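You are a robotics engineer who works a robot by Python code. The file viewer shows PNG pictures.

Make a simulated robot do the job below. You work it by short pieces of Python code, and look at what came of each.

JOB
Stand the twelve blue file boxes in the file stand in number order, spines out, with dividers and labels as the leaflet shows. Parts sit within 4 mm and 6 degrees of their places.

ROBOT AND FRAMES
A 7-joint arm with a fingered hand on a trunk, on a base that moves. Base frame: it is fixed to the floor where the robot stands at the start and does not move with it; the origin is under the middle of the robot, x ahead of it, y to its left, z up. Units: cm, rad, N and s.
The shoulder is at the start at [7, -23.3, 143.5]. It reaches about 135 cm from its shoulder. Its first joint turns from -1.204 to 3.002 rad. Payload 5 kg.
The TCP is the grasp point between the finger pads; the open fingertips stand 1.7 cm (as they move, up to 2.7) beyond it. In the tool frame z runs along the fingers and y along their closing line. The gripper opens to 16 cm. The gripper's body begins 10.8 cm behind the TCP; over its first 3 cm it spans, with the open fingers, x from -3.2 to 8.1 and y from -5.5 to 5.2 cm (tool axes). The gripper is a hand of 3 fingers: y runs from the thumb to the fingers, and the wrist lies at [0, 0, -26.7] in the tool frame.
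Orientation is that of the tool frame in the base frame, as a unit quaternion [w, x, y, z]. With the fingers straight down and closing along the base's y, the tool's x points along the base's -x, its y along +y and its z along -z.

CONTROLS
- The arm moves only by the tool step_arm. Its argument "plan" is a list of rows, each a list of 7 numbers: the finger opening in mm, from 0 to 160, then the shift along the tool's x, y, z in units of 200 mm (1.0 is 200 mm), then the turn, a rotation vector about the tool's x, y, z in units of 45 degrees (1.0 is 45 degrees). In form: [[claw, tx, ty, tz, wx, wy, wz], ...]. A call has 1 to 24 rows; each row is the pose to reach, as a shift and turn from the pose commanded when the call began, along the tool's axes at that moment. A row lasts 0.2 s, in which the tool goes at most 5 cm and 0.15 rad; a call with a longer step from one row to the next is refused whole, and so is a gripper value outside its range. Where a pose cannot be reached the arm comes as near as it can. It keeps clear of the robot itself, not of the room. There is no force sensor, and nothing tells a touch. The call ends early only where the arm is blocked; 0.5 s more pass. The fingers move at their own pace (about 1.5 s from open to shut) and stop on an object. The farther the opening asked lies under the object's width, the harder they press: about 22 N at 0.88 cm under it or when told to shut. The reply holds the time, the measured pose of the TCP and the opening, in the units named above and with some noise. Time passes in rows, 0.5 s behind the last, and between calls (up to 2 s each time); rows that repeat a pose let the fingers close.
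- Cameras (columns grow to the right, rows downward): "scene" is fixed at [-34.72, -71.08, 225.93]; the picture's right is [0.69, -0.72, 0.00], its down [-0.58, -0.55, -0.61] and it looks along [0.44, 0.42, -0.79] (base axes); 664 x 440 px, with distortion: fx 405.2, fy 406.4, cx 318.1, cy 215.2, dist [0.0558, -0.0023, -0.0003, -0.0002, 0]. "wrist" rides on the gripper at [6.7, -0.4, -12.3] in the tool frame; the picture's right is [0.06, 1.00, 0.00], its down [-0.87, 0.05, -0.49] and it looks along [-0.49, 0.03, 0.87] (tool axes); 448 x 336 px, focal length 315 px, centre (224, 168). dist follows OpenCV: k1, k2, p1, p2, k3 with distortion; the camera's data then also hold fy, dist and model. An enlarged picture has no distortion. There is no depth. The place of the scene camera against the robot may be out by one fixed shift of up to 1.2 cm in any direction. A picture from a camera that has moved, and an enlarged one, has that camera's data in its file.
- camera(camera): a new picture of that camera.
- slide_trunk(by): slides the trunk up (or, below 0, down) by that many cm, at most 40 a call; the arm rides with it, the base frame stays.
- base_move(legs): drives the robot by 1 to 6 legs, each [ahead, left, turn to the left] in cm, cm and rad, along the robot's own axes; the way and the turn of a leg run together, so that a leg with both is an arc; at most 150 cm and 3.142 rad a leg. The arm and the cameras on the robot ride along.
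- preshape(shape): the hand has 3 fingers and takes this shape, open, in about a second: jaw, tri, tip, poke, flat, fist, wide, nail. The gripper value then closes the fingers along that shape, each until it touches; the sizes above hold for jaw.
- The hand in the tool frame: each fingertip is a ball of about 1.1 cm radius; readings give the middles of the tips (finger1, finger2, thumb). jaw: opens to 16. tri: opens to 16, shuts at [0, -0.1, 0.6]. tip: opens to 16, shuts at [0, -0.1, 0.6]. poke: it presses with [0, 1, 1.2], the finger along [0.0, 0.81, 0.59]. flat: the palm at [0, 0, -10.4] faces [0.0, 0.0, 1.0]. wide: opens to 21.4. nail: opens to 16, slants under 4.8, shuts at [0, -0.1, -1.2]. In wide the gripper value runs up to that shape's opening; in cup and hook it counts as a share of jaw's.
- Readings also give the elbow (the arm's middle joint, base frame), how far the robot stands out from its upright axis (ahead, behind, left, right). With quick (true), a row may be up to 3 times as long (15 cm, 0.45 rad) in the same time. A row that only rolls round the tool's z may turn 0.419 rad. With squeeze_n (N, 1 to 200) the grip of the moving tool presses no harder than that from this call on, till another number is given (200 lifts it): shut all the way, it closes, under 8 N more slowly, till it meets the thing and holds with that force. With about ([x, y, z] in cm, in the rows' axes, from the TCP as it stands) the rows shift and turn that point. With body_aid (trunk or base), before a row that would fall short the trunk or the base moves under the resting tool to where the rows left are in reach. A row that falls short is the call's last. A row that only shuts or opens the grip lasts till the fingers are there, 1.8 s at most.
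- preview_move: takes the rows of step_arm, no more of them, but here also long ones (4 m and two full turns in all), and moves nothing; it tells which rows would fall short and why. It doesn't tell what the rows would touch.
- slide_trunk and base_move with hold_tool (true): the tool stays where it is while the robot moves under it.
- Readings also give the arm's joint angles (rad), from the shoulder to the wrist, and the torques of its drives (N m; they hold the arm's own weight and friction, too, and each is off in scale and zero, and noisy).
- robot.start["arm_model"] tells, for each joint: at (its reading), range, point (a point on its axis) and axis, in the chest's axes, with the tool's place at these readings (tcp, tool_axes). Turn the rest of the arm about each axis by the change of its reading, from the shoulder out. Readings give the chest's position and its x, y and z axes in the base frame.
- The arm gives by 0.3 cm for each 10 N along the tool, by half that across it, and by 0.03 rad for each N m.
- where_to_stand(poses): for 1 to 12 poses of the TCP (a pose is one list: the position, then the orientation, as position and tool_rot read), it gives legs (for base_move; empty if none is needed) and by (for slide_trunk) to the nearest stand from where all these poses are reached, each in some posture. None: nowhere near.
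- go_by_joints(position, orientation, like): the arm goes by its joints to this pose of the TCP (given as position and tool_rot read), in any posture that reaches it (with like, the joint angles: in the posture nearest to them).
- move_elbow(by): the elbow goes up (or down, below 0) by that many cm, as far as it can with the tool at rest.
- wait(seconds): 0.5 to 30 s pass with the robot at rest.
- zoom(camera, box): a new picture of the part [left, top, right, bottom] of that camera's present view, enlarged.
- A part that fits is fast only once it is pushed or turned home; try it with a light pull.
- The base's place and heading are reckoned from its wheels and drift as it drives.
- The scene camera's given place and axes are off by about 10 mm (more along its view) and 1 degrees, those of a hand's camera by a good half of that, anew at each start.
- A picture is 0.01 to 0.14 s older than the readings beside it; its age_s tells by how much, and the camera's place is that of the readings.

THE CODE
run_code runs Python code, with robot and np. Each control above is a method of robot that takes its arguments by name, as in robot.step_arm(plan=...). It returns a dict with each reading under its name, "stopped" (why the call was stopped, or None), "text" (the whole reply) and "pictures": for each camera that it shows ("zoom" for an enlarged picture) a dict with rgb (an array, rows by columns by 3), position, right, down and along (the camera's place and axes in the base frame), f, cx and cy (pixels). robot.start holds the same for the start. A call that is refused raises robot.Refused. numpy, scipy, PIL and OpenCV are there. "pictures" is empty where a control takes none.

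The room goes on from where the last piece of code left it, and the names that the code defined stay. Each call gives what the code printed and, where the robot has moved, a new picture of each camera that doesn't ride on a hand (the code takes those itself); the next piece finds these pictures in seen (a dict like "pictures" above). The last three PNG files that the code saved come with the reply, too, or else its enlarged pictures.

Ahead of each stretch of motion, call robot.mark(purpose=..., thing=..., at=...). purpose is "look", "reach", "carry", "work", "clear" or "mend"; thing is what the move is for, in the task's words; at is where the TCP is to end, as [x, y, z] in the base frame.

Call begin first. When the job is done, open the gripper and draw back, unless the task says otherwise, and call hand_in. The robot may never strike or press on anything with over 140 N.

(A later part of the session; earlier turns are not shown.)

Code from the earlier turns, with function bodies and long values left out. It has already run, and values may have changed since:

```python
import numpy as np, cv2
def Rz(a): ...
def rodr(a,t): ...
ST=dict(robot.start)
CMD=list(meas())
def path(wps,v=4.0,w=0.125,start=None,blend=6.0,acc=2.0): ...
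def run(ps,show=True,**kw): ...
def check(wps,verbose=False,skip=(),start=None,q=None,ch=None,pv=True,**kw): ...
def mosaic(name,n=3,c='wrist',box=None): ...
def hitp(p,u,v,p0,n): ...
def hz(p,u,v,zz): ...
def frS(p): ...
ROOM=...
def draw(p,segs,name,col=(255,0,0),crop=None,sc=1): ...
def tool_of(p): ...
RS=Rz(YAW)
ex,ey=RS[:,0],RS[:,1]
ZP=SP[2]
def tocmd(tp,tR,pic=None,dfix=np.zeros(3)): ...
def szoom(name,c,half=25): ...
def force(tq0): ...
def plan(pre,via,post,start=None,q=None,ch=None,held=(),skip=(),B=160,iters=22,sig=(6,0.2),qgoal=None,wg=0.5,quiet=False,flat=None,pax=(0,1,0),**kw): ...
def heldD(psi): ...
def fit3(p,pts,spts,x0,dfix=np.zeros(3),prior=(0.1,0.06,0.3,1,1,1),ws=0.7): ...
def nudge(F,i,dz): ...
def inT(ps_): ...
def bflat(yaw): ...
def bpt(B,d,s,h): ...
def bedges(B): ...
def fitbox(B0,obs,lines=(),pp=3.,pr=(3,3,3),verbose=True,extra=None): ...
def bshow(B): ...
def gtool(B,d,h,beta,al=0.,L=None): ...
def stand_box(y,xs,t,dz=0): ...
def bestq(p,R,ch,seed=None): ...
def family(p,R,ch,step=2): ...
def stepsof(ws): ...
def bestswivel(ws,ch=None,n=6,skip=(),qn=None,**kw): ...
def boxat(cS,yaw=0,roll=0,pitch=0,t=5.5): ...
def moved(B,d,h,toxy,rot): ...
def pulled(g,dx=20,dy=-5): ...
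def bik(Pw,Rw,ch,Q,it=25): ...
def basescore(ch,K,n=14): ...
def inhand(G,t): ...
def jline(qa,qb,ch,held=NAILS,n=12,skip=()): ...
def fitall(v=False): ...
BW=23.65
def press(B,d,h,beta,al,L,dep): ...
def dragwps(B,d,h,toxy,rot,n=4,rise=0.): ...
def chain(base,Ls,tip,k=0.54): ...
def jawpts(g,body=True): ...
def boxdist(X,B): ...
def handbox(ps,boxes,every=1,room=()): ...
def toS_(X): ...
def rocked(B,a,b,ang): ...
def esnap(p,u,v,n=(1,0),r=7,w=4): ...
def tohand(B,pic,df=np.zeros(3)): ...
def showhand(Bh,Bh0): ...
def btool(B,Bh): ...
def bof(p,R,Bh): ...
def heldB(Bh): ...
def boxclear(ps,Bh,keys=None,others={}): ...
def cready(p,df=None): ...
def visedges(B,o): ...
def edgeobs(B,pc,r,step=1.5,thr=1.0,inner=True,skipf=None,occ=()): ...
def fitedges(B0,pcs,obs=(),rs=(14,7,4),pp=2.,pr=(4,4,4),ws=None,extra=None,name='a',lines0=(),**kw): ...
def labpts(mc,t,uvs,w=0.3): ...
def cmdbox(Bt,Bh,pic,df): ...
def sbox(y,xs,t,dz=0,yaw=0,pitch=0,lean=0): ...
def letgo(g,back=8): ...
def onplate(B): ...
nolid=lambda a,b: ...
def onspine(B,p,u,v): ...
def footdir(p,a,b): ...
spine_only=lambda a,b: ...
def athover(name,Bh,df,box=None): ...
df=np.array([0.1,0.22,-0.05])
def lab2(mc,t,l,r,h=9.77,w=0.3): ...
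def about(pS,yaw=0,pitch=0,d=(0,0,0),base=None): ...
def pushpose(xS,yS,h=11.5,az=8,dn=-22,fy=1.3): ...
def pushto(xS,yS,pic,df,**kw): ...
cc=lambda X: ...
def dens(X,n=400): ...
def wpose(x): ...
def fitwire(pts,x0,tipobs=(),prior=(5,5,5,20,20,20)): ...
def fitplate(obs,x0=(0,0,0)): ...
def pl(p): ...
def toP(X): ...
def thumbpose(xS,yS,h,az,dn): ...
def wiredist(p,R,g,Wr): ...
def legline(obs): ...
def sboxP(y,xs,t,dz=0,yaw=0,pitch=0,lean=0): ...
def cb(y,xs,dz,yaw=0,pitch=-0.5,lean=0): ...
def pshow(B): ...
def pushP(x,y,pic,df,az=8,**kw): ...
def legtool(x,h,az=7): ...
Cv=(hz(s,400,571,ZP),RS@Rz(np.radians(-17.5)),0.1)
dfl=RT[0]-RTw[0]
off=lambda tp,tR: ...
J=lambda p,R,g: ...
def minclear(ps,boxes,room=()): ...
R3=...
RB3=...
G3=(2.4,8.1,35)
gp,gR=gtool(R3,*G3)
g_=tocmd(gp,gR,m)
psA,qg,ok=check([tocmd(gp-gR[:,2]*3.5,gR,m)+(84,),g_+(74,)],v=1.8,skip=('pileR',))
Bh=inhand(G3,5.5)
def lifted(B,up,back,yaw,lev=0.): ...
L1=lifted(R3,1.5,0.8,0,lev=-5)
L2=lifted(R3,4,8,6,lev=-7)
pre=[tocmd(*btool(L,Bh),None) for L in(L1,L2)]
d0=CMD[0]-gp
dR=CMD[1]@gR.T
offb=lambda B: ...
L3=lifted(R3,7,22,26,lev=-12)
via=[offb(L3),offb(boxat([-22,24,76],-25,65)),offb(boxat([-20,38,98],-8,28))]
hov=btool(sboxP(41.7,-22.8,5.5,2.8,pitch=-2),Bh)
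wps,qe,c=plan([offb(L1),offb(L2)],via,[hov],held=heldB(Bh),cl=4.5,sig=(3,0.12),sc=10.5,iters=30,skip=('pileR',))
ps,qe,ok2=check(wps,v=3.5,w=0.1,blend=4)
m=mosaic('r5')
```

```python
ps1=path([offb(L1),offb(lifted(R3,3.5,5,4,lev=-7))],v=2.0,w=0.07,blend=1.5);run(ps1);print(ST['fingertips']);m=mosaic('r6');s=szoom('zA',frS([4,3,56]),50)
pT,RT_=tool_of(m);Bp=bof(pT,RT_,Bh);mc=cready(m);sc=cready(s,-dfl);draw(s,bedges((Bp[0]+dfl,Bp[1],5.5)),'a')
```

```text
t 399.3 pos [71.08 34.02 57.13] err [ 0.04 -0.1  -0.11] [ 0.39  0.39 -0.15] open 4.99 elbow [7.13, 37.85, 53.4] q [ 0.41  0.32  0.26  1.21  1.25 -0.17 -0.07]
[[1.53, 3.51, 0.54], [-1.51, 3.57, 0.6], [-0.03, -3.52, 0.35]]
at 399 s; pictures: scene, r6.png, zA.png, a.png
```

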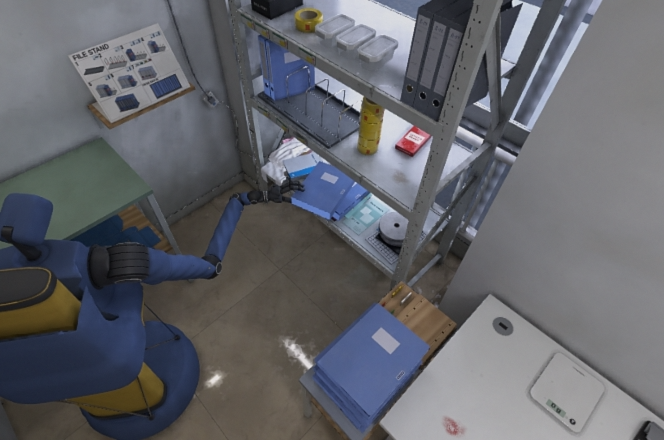

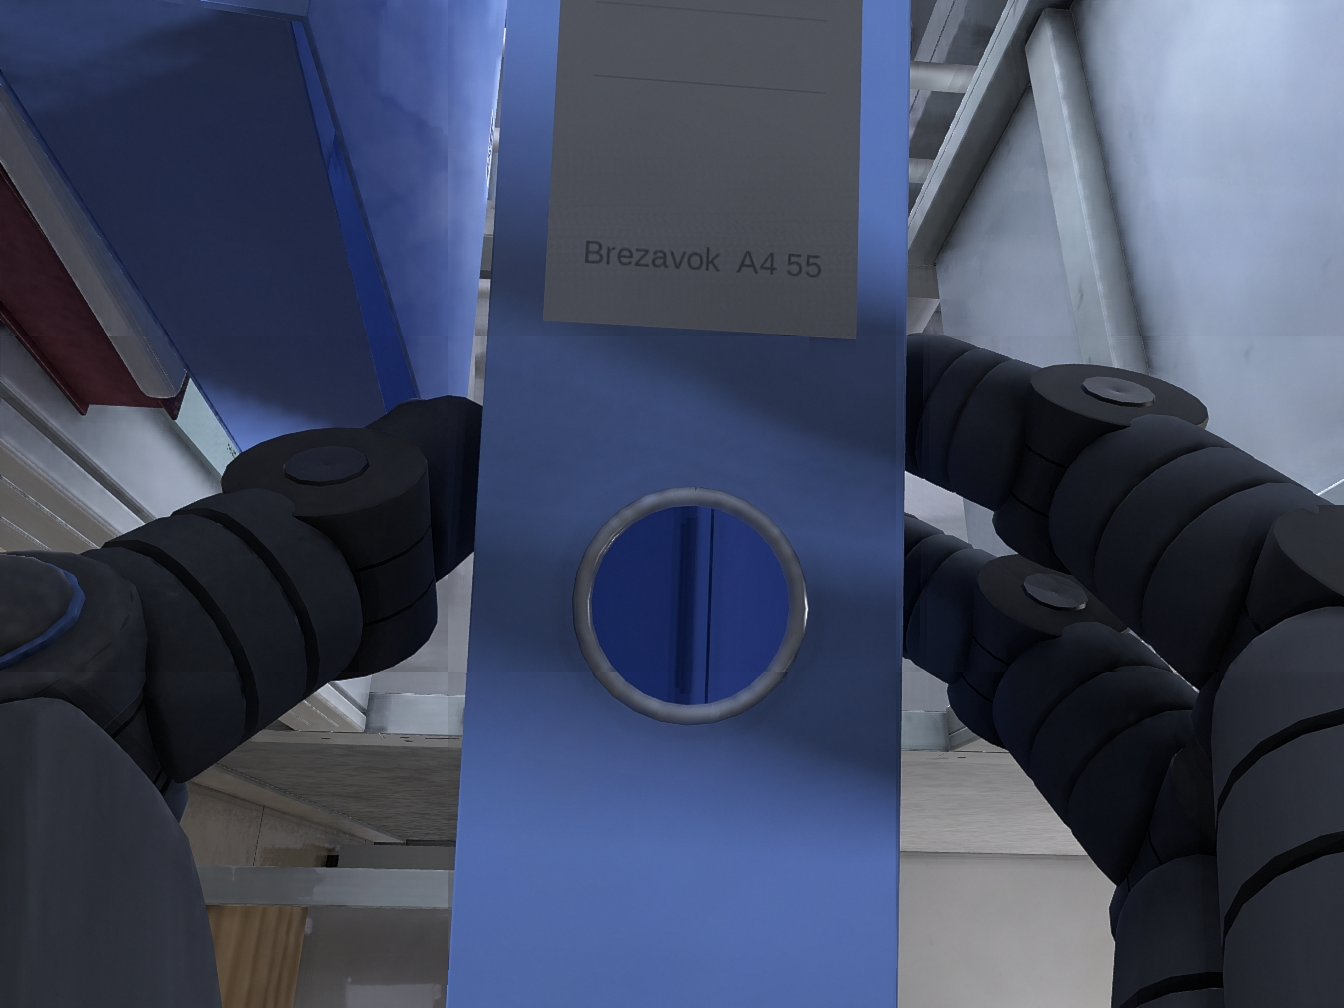

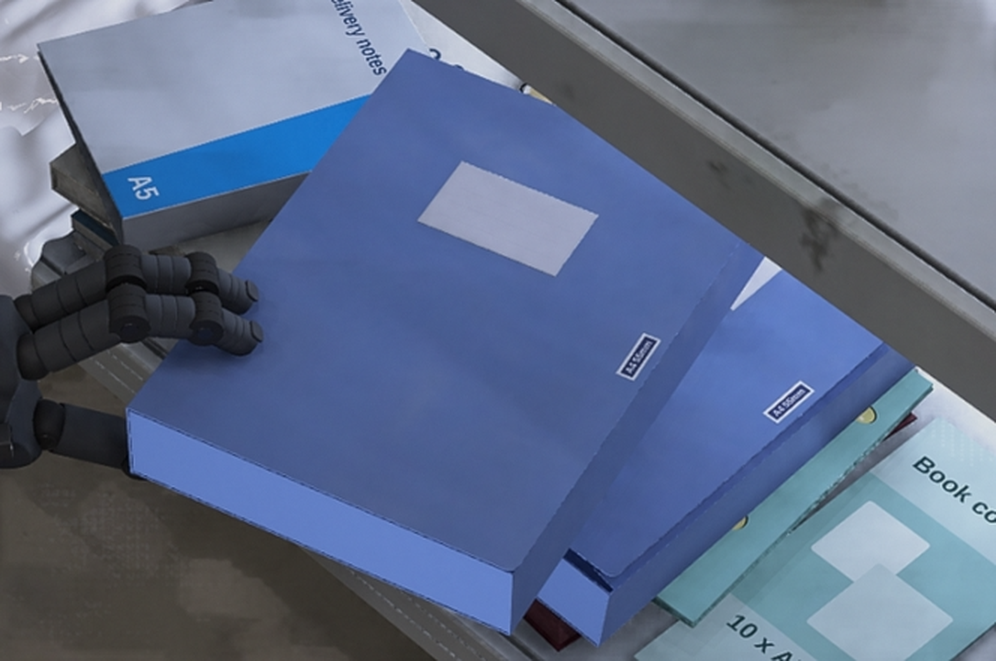

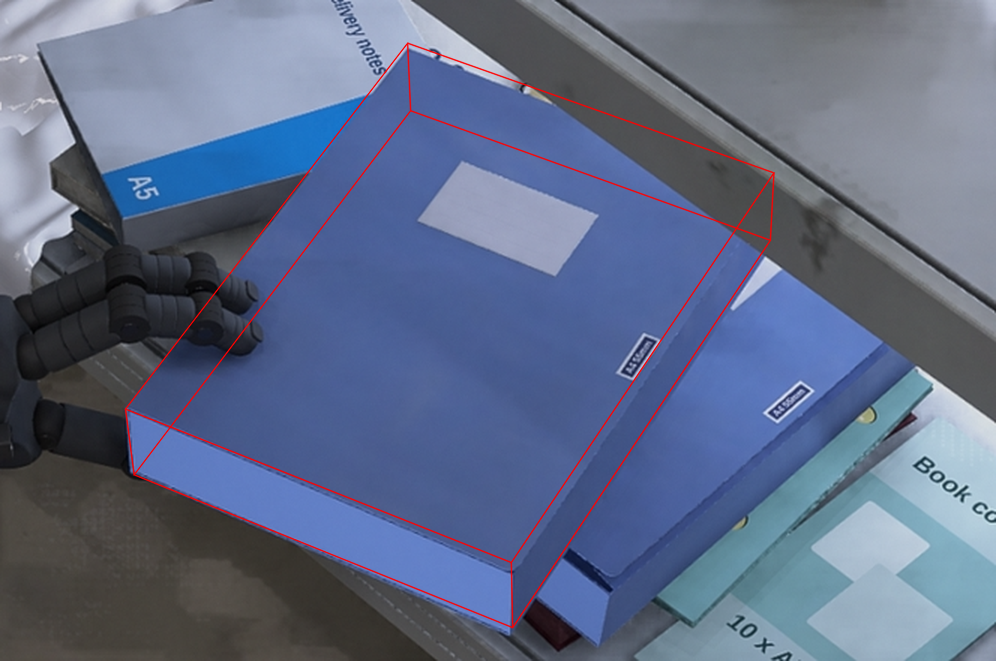

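```python
ps,qe,ok2=check(wps[1:],v=3.5,w=0.1,blend=4);print(boxclear(ps[1:],Bh,others={'RB':RB3}))
if ok2:
    run(ps);print(ST['fingertips']);m,s,Bp=athover('h3',Bh,df)
```

```text
rows 27 min self 10.1 margin 0.22 err 0.000 clr 10 green 12 qend [0.56 0.27 0.09 1.68 0.71 0.   1.22]
every row is in reach
[(2.7, 'b1', 25), (3.0, 'mid', 8), (3.2, 'pileR', 0), (3.6, 'plate', 25), (4.1, 'upper', 23)]
t 405.7 pos [ 62.79  66.84 102.51] err [-0.05  0.09 -0.11] [-0.09  0.08  0.14] open 4.97 elbow [9.2, 45.61, 56.51] q [ 0.56  0.27  0.08  1.7   0.71 -0.01  1.2 ]
[[1.44, 3.52, 0.59], [-1.51, 3.57, 0.6], [-0.03, -3.52, 0.35]]
  upright: spine foot [-21.88  42.67  94.66] back foot [ 1.76 42.07 95.39] yaw -1.46 nose-down -1.77 lean-left -0.00
at 406 s; pictures: scene, h3.png, zA.png
```

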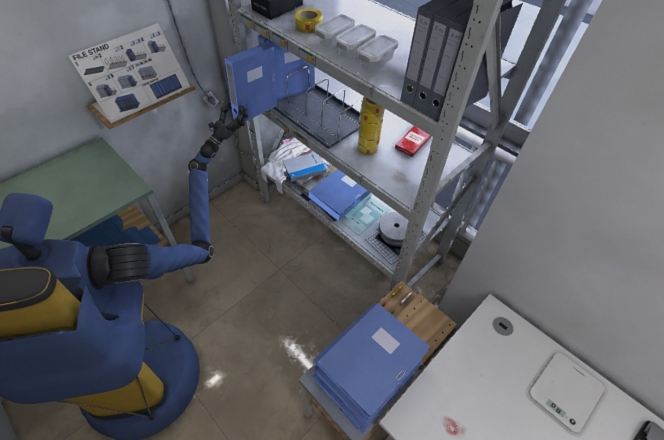

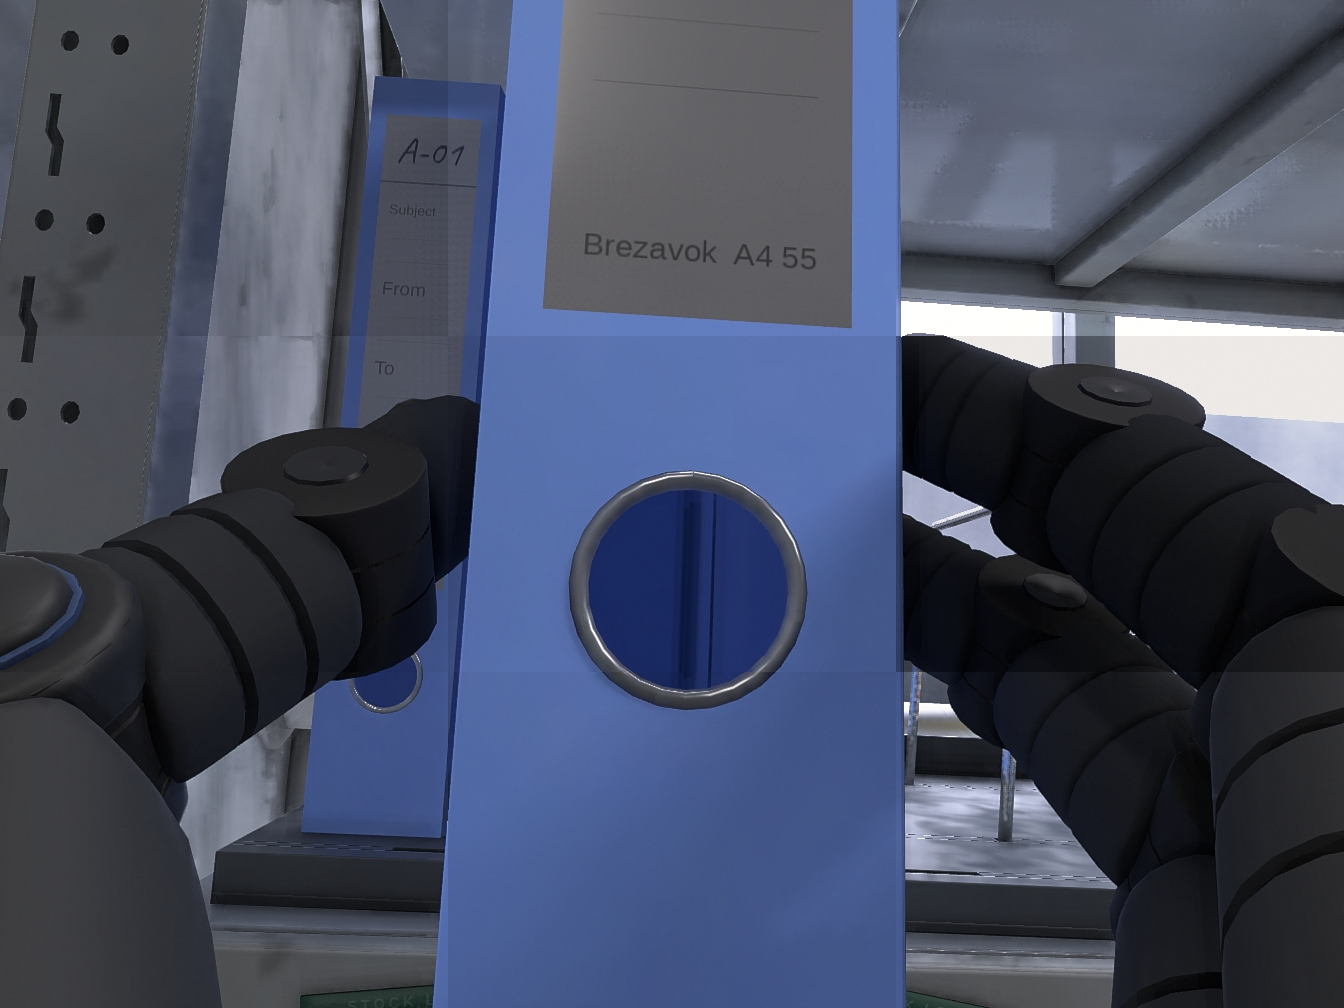

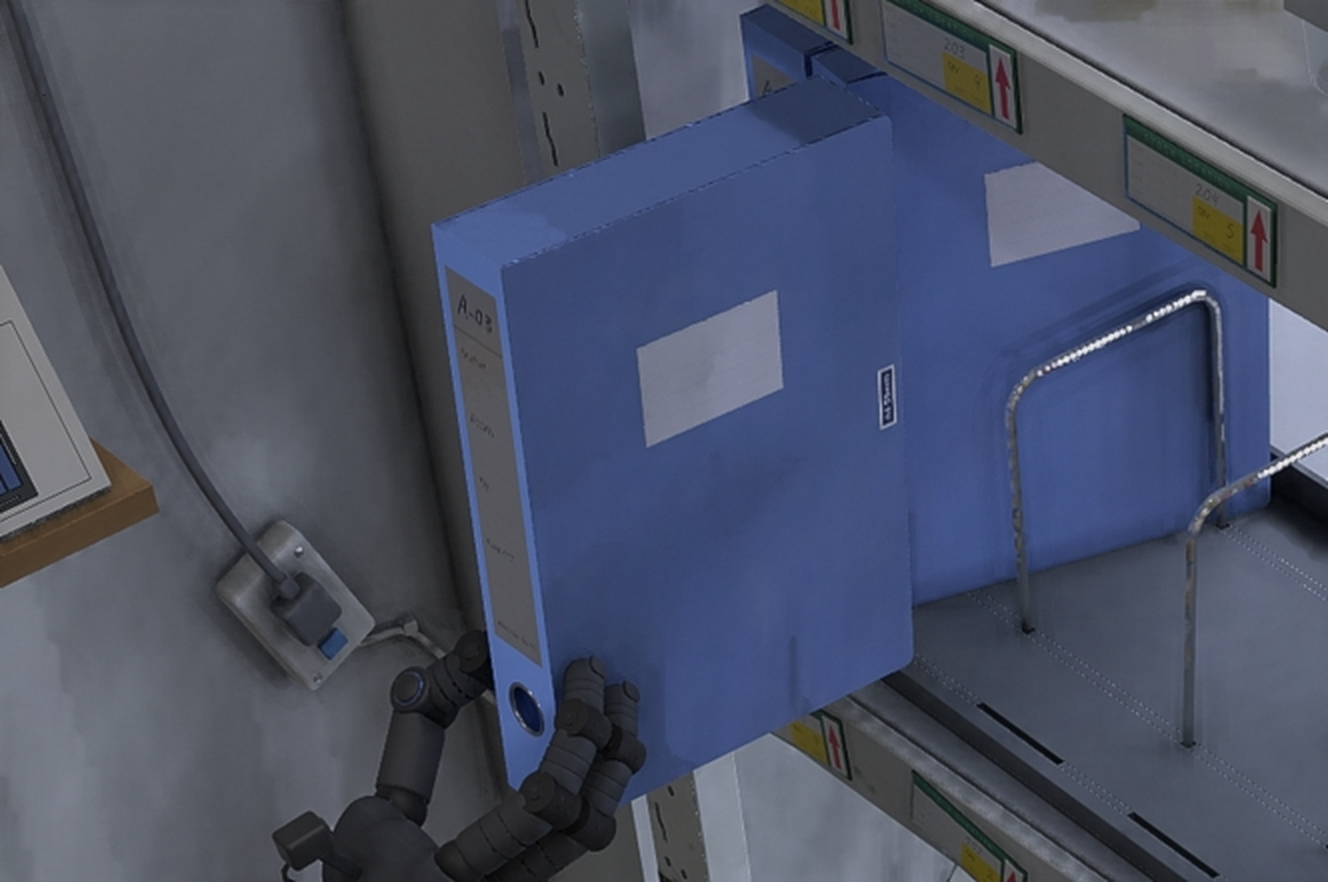

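```python
print('d3 holes by wrist',toP(hz(m,1005,840,ZP-df[2])+df),toP(hz(m,910,783,ZP-df[2])+df),'box1 foot',toP(hz(m,301,832,ZP-df[2])+df),toP(hz(m,441,837,ZP-df[2])+df),'slot',toP(hz(m,393,849,ZP-df[2])+df))
mc=cready(m,df);sc=cready(s)
Bw=fitedges(Bp,[mc],[(mc,(0,0,6.22),688,590,0.2)]+lab2(mc,5.5,(542,308),(852,328),w=0.5),rs=(20,8,4),skipf=spine_only,name='',pr=(3,6,3))
Bs=fitedges(Bw,[sc],rs=(20,8,4),name='');
Bj=fitedges(Bs,[mc,sc],lab2(mc,5.5,(542,308),(852,328),w=0.4),rs=(8,4),name='ab');pshow(Bj)
Bh0=Bh;Bh=tohand(Bj,m,df);showhand(Bh,Bh0)
```

```text
d3 holes by wrist [ 7.06 25.68 91.97] [21.93 25.48 91.97] box1 foot [ 2.8  54.74 91.97] [ 2.99 49.45 91.97] slot [ 0.8  50.75 91.97]
edges 16 within 2px 16 pts [ 0.  -0.8 -0.7  0.1 -0.2  0.3] sd [0.11 0.03 0.03] [0.16 0.69 1.22]
  upright: spine foot [-22.65  42.64  94.87] back foot [ 0.96 42.62 93.39] yaw -0.04 nose-down 3.59 lean-left 0.46
edges 80 within 2px 72 pts [] sd [0.33 0.52 0.44] [0.44 0.25 0.42]
  upright: spine foot [-23.14  42.19  95.38] back foot [ 0.47 42.1  94.08] yaw -0.22 nose-down 3.14 lean-left -0.51
edges 97 within 2px 84 pts [-1.2 -0.6  0.6  0.5] sd [0.06 0.03 0.02] [0.17 0.24 0.37]
  upright: spine foot [-22.75  42.7   94.82] back foot [ 0.86 42.76 93.45] yaw 0.13 nose-down 3.32 lean-left 0.12
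  plate frame: spine foot [-23.83  41.93  94.82] back foot [-0.24 42.63 93.45] yaw 1.70 nose-down 3.32 lean-left 0.12
  in hand: turn about box axes (d,left,up) [-0.14  5.09  1.6 ] TCP in box [ 2.13 -0.1   7.82]
at 406 s; pictures: a.png, b.png
```

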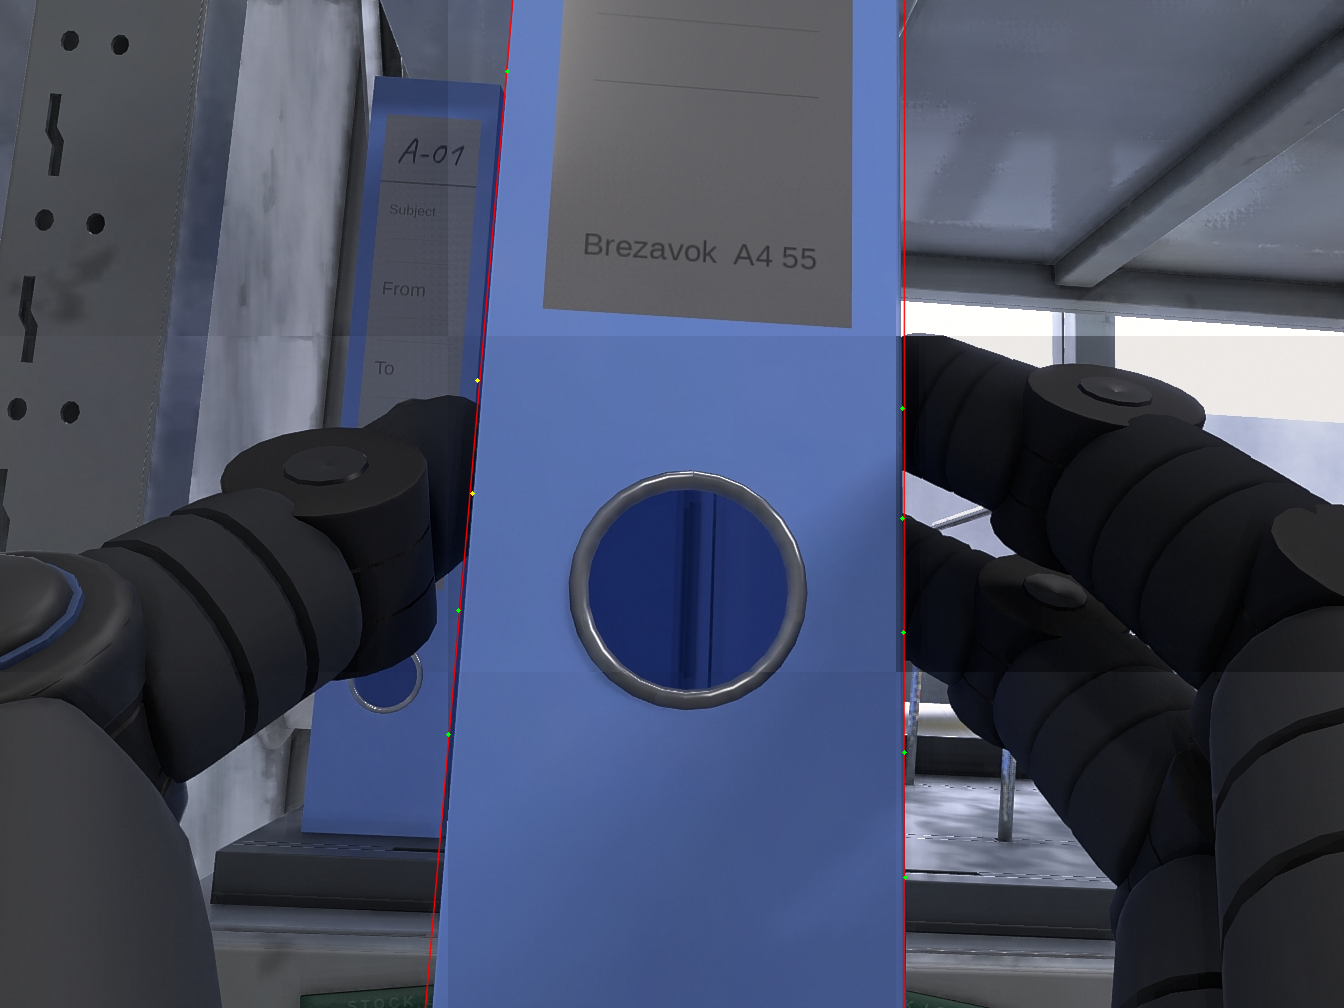

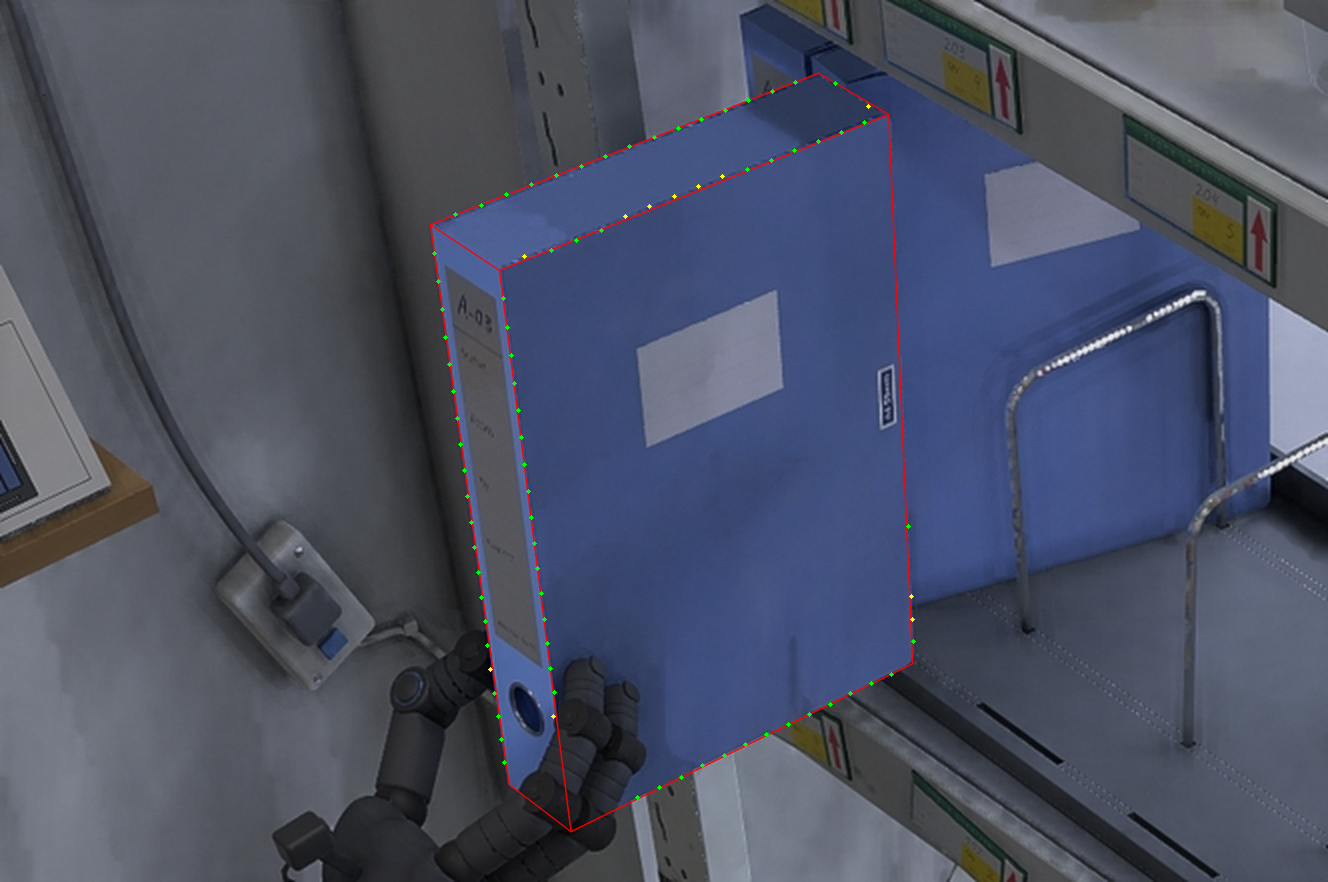

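```python
print('box2 hinge corner',toP(Cv[0]))
def nose(xn,yn,dz,yaw,pitch=0,lean=0):
    a=np.radians(yaw);return cb(yn-BW*np.sin(a),xn-BW*np.cos(a),dz,yaw,pitch,lean)
tq0=np.array(ST['joint torques'])
w=[nose(2.8,42.1,1.0,1.0)+(0,),nose(6.3,42.9,0.6,2.0)+(0,)]
ps,qe,ok=check(w,v=1.2,w=0.04,blend=0.7,skip=('b1','plate','d2'))
if ok:run(ps);print(force(tq0));m,s,Bp=athover('h3b',Bh,df);pshow(Bp)
```

```text
box2 hinge corner [ 3.46 46.29 91.97]
rows 8 min self 10.2 margin 0.68 err 0.000 clr 12 green 9 qend [0.59 0.32 0.12 1.51 0.66 0.14 1.34]
every row is in reach
t 408.4 pos [ 68.92  66.14 100.42] err [ 0.05 -0.06 -0.09] [-0.07  0.22 -0.05] open 4.97 elbow [11.99, 44.44, 58.4] q [0.59 0.32 0.11 1.53 0.67 0.12 1.33]
[ 2.62 -0.9   1.13]
  upright: spine foot [-16.14  42.62  92.46] back foot [ 7.5  42.81 92.44] yaw 0.46 nose-down 0.07 lean-left 0.10
  plate frame: spine foot [-17.23  42.02  92.46] back foot [ 6.4  42.86 92.44] yaw 2.03 nose-down 0.07 lean-left 0.10
at 408 s; pictures: scene, h3b.png, zA.png
```

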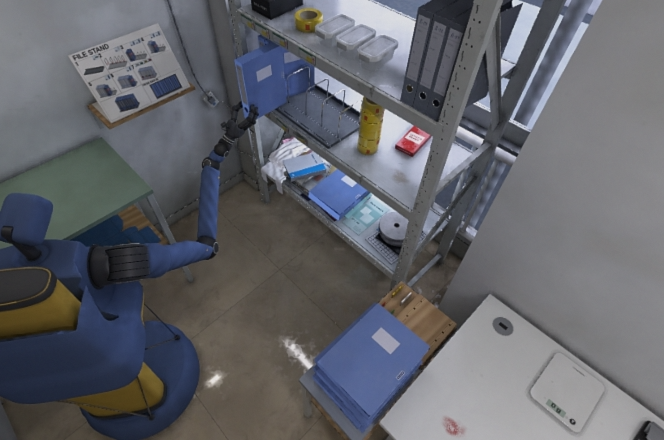

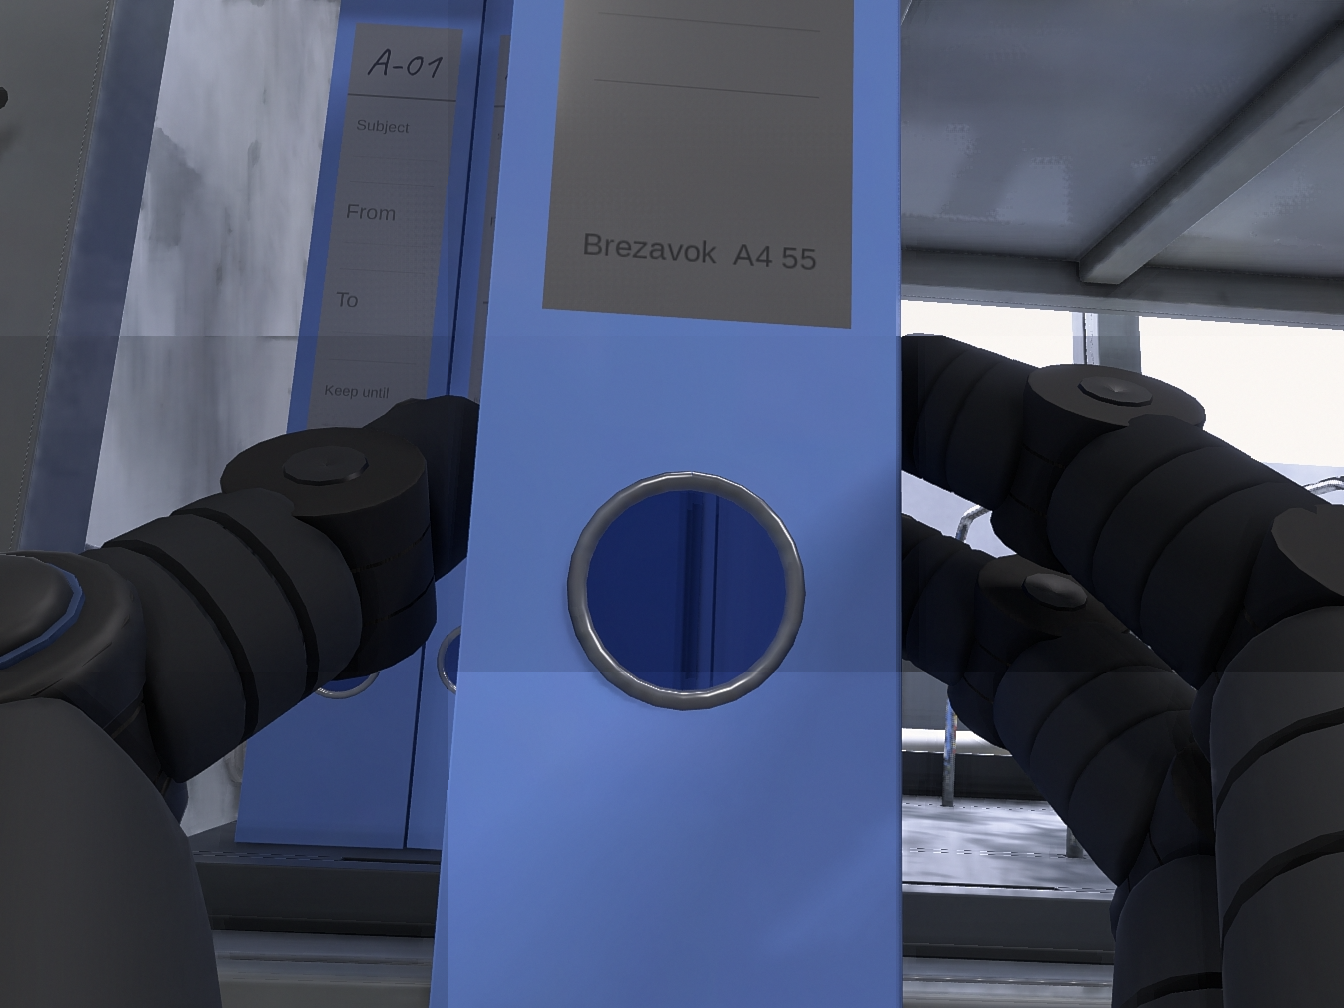

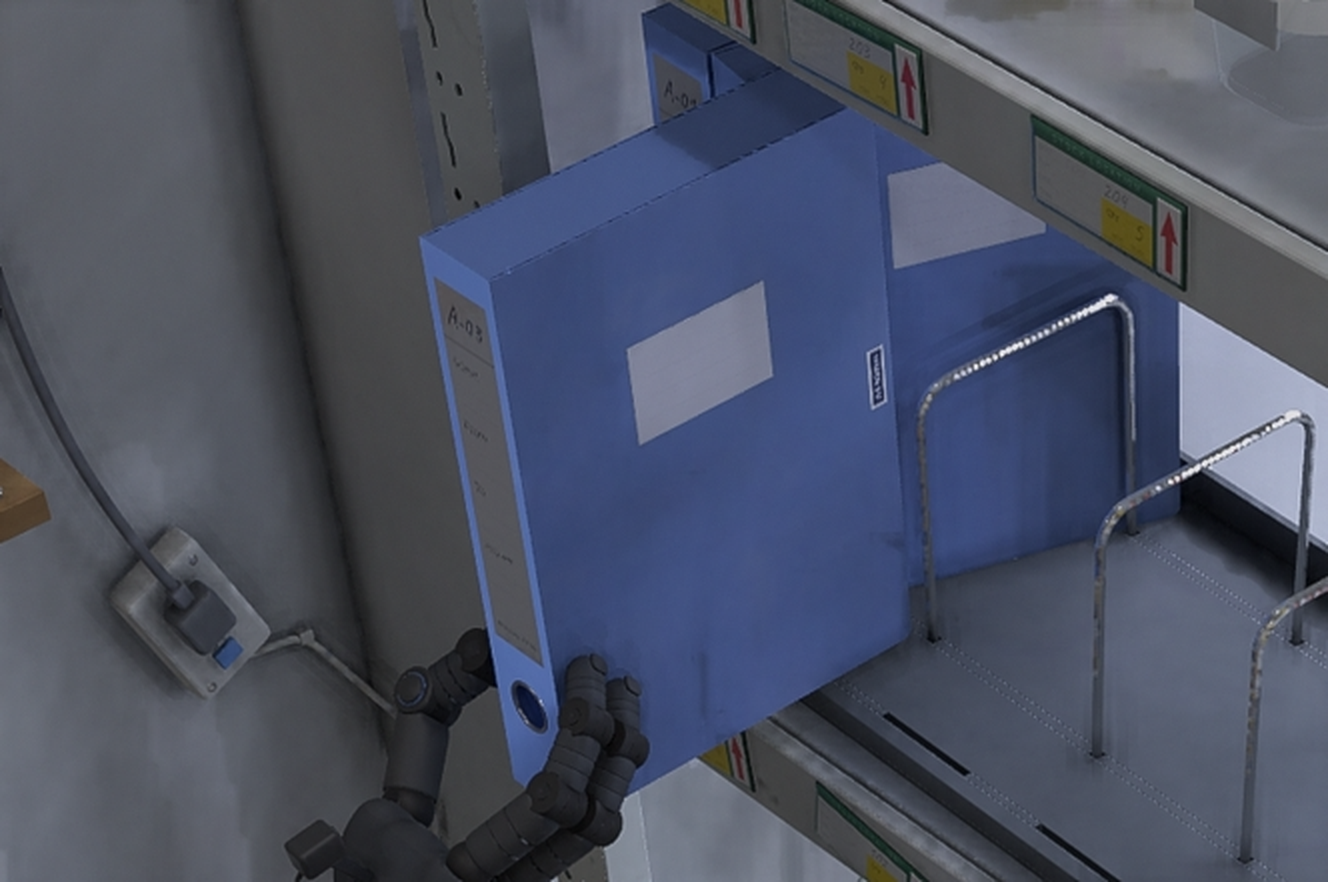

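```python
mc=cready(m,df);sc=cready(s)
def nosecheck(Bj,i):
    print('  right nose corner',[toP(bpt(Bj,BW,-1,h)) for h in(0,15)],'left',[toP(bpt(Bj,BW,1,h)) for h in(0,32)])
Bj=fitedges(Bp,[mc,sc],lab2(mc,5.5,(541,308),(851,329),w=0.4),rs=(8,4),name='a',pp=1,pr=(2,2,2));pshow(Bj);nosecheck(Bj,1);showhand(tohand(Bj,m,df),Bh)
print('leg foot',toP(hz(s,934,638,ZP)),'leg top',toP(hitp(s,922,420,frS(pl([7.9,39.5,0])),ex)))
print('corner if z=+0.45',toP(hz(s,909,638,ZP+0.45)))
```

```text
edges 118 within 2px 103 pts [-0.7  0.1  0.6  0.2] sd [0.04 0.02 0.02] [0.15 0.19 0.21]
  upright: spine foot [-16.03  42.63  92.48] back foot [ 7.62 42.52 92.55] yaw -0.25 nose-down -0.19 lean-left 0.09
  plate frame: spine foot [-17.12  42.03  92.48] back foot [ 6.52 42.57 92.55] yaw 1.31 nose-down -0.19 lean-left 0.09
  right nose corner [array([ 6.58, 39.83, 92.56]), array([  6.53,  39.85, 107.56])] left [array([ 6.46, 45.32, 92.55]), array([  6.35,  45.37, 124.55])]
  in hand: turn about box axes (d,left,up) [ 0.01 -0.26 -0.71] TCP in box [ 2.05 -0.08  7.8 ]
leg foot [ 7.9  39.54 91.97] leg top [  7.91  39.31 106.02]
corner if z=+0.45 [ 6.48 39.99 92.42]
at 408 s; pictures: a.png
```

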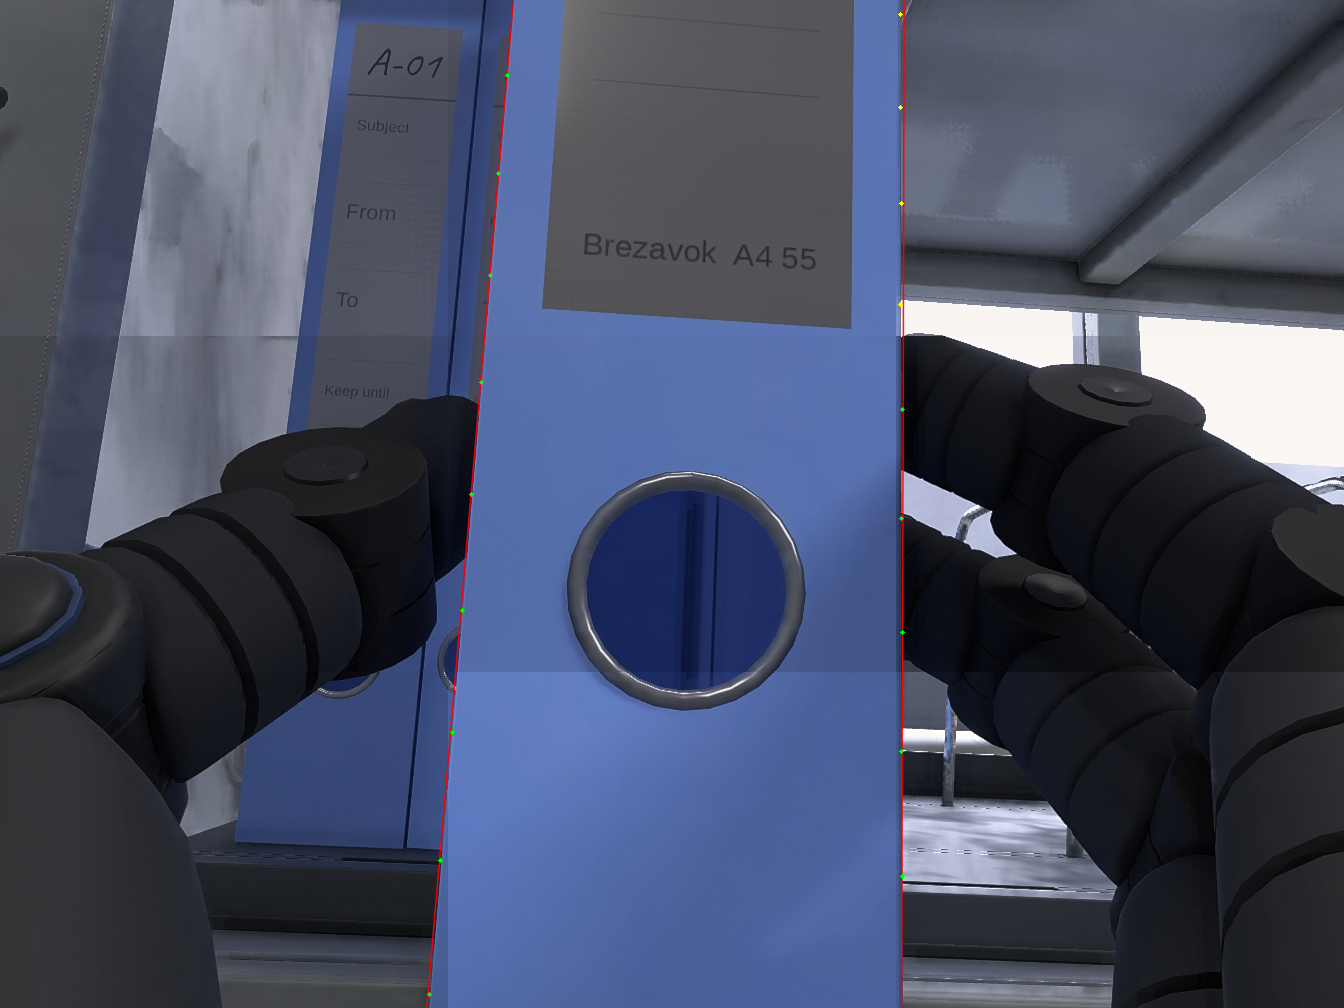

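```python
w=[nose(6.6,43.6,0.6,3.2)+(0,),nose(10,43.9,0.55,3.7)+(0,)]
ps,qe,ok=check(w,v=0.7,w=0.02,blend=0.3,skip=('b1','plate','d2'))
def look(name,Bh,lab=None,rs=(10,6,4)):
    global m,s,mc,sc
    m,s,Bp=athover(name,Bh,df);mc=cready(m,df);sc=cready(s)
    Bj=fitedges(Bp,[mc,sc],lab2(mc,Bh[2],*lab,w=0.3) if lab else (),rs=rs,name='',pp=1,pr=(2,2,3));pshow(Bj);nosecheck(Bj,1);showhand(tohand(Bj,m,df),Bh);return Bj
if ok:run(ps);print(force(tq0));Bj=look('h3c',Bh)
```

```text
rows 8 min self 11.3 margin 0.72 err 0.000 clr 15 green 8 qend [0.63 0.34 0.13 1.42 0.62 0.16 1.4 ]
every row is in reach
t 410.2 pos [ 72.35  66.04 100.51] err [-0.16 -0.14 -0.06] [-0.07 -0.12 -0.39] open 5.02 elbow [13.71, 44.64, 60.17] q [0.63 0.34 0.12 1.45 0.63 0.15 1.39]
[6.15 1.35 3.11]
  upright: spine foot [-12.52  42.77  92.44] back foot [11.12 43.45 92.56] yaw 1.64 nose-down -0.30 lean-left -0.01
edges 106 within 2px 82 pts [] sd [0.06 0.02 0.07] [0.17 0.21 0.27]
  upright: spine foot [-12.74  42.89  92.5 ] back foot [10.9  42.62 91.86] yaw -0.66 nose-down 1.56 lean-left 0.01
  plate frame: spine foot [-13.83  42.38  92.5 ] back foot [ 9.8  42.76 91.86] yaw 0.91 nose-down 1.56 lean-left 0.01
  right nose corner [array([ 9.85, 40.01, 91.86]), array([ 10.26,  40.02, 106.85])] left [array([ 9.76, 45.51, 91.86]), array([ 10.63,  45.53, 123.84])]
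  in hand: turn about box axes (d,left,up) [ 0.    1.85 -2.3 ] TCP in box [ 2.1  -0.14  7.82]
at 410 s; pictures: scene, h3c.png, zA.png
```

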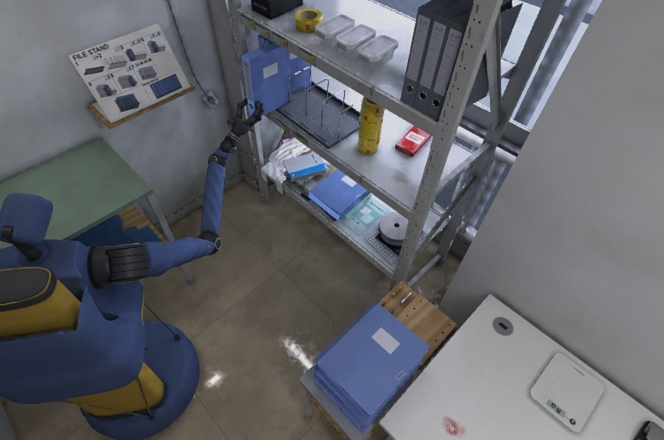

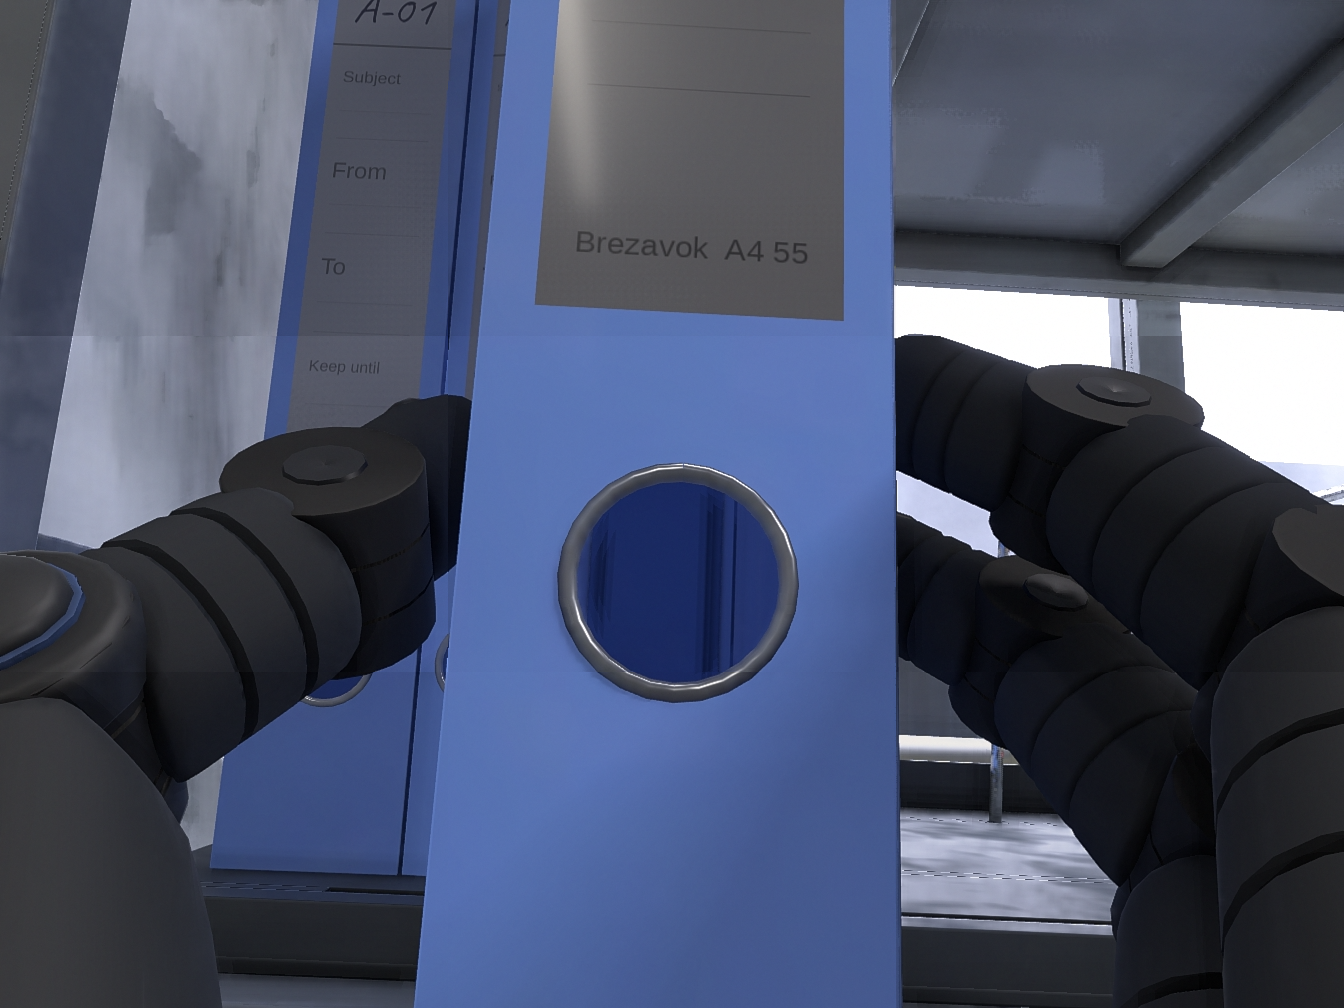

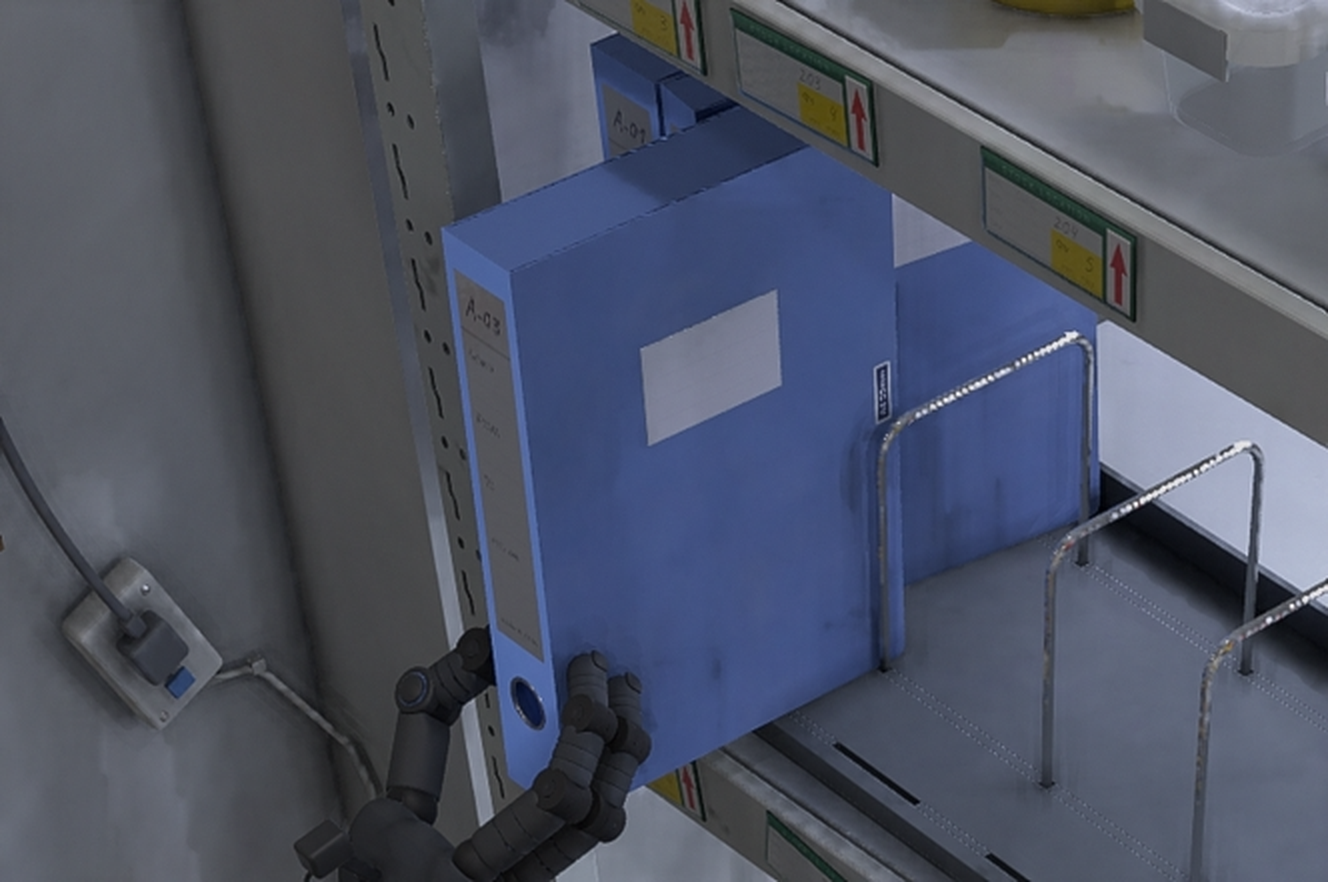

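```python
def pivot(Bh,deg,d=2.5,h=8.1):
    c=bpt(Bh,d,0,h);Rr=rodr(Bh[1][:,1],np.radians(deg));return (c+Rr@(Bh[0]-c),Rr@Bh[1],Bh[2])
Bh_free=Bh;Bh=pivot(Bh_free,-5.0)
w=[cmdbox(sboxP(42.6,-9,5.5,0.1,3.6),pivot(Bh_free,-2.0),m,df)+(0,),cb(42.75,-2.6,0.03,3.4,0)+(0,)]
handbox([btool(sboxP(42.8,0.3,5.5,0,3.0),Bh)+(52,)],{'b2':sboxP(48,3.85,3.5)},1,('mid','plate'))
ps,qe,ok=check(w,v=1.1,w=0.03,blend=0.6,skip=('b1','plate','d2','mid'))
if ok:run(ps);print(force(tq0));Bj=look('h3d',Bh)
```

```text
0 [ 3.5 42.9 99.8] g 52 b2 0.0(16) mid 0.9(32) plate 1.6(13) zmin 79.3
rows 13 min self 12.0 margin 0.75 err 0.000 clr 15 postL 14 qend [0.79 0.39 0.15 1.16 0.56 0.16 1.47]
every row is in reach
t 413.1 pos [83.58 65.35 99.88] err [ 0.05 -0.07 -0.28] [-0.34 -0.58 -0.35] open 5.02 elbow [18.71, 46.8, 66.23] q [0.78 0.39 0.15 1.18 0.56 0.17 1.46]
[8.01 1.07 3.68]
  upright: spine foot [-1.29 43.02 92.13] back foot [22.35 43.76 92.37] yaw 1.80 nose-down -0.56 lean-left 0.19
edges 78 within 2px 72 pts [] sd [0.07 0.03 0.08] [0.2  0.27 0.47]
  upright: spine foot [-1.84 43.1  92.06] back foot [21.8  43.   91.71] yaw -0.24 nose-down 0.86 lean-left 0.15
  plate frame: spine foot [-2.95 42.89 92.06] back foot [20.69 43.44 91.71] yaw 1.33 nose-down 0.86 lean-left 0.15
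  right nose corner [array([20.75, 40.69, 91.72]), array([ 20.98,  40.74, 106.71])] left [array([20.63, 46.19, 91.7 ]), array([ 21.1 ,  46.29, 123.7 ])]
  in hand: turn about box axes (d,left,up) [ 0.04  1.43 -2.03] TCP in box [ 2.47 -0.1   7.98]
at 413 s; pictures: scene, h3d.png, zA.png
```

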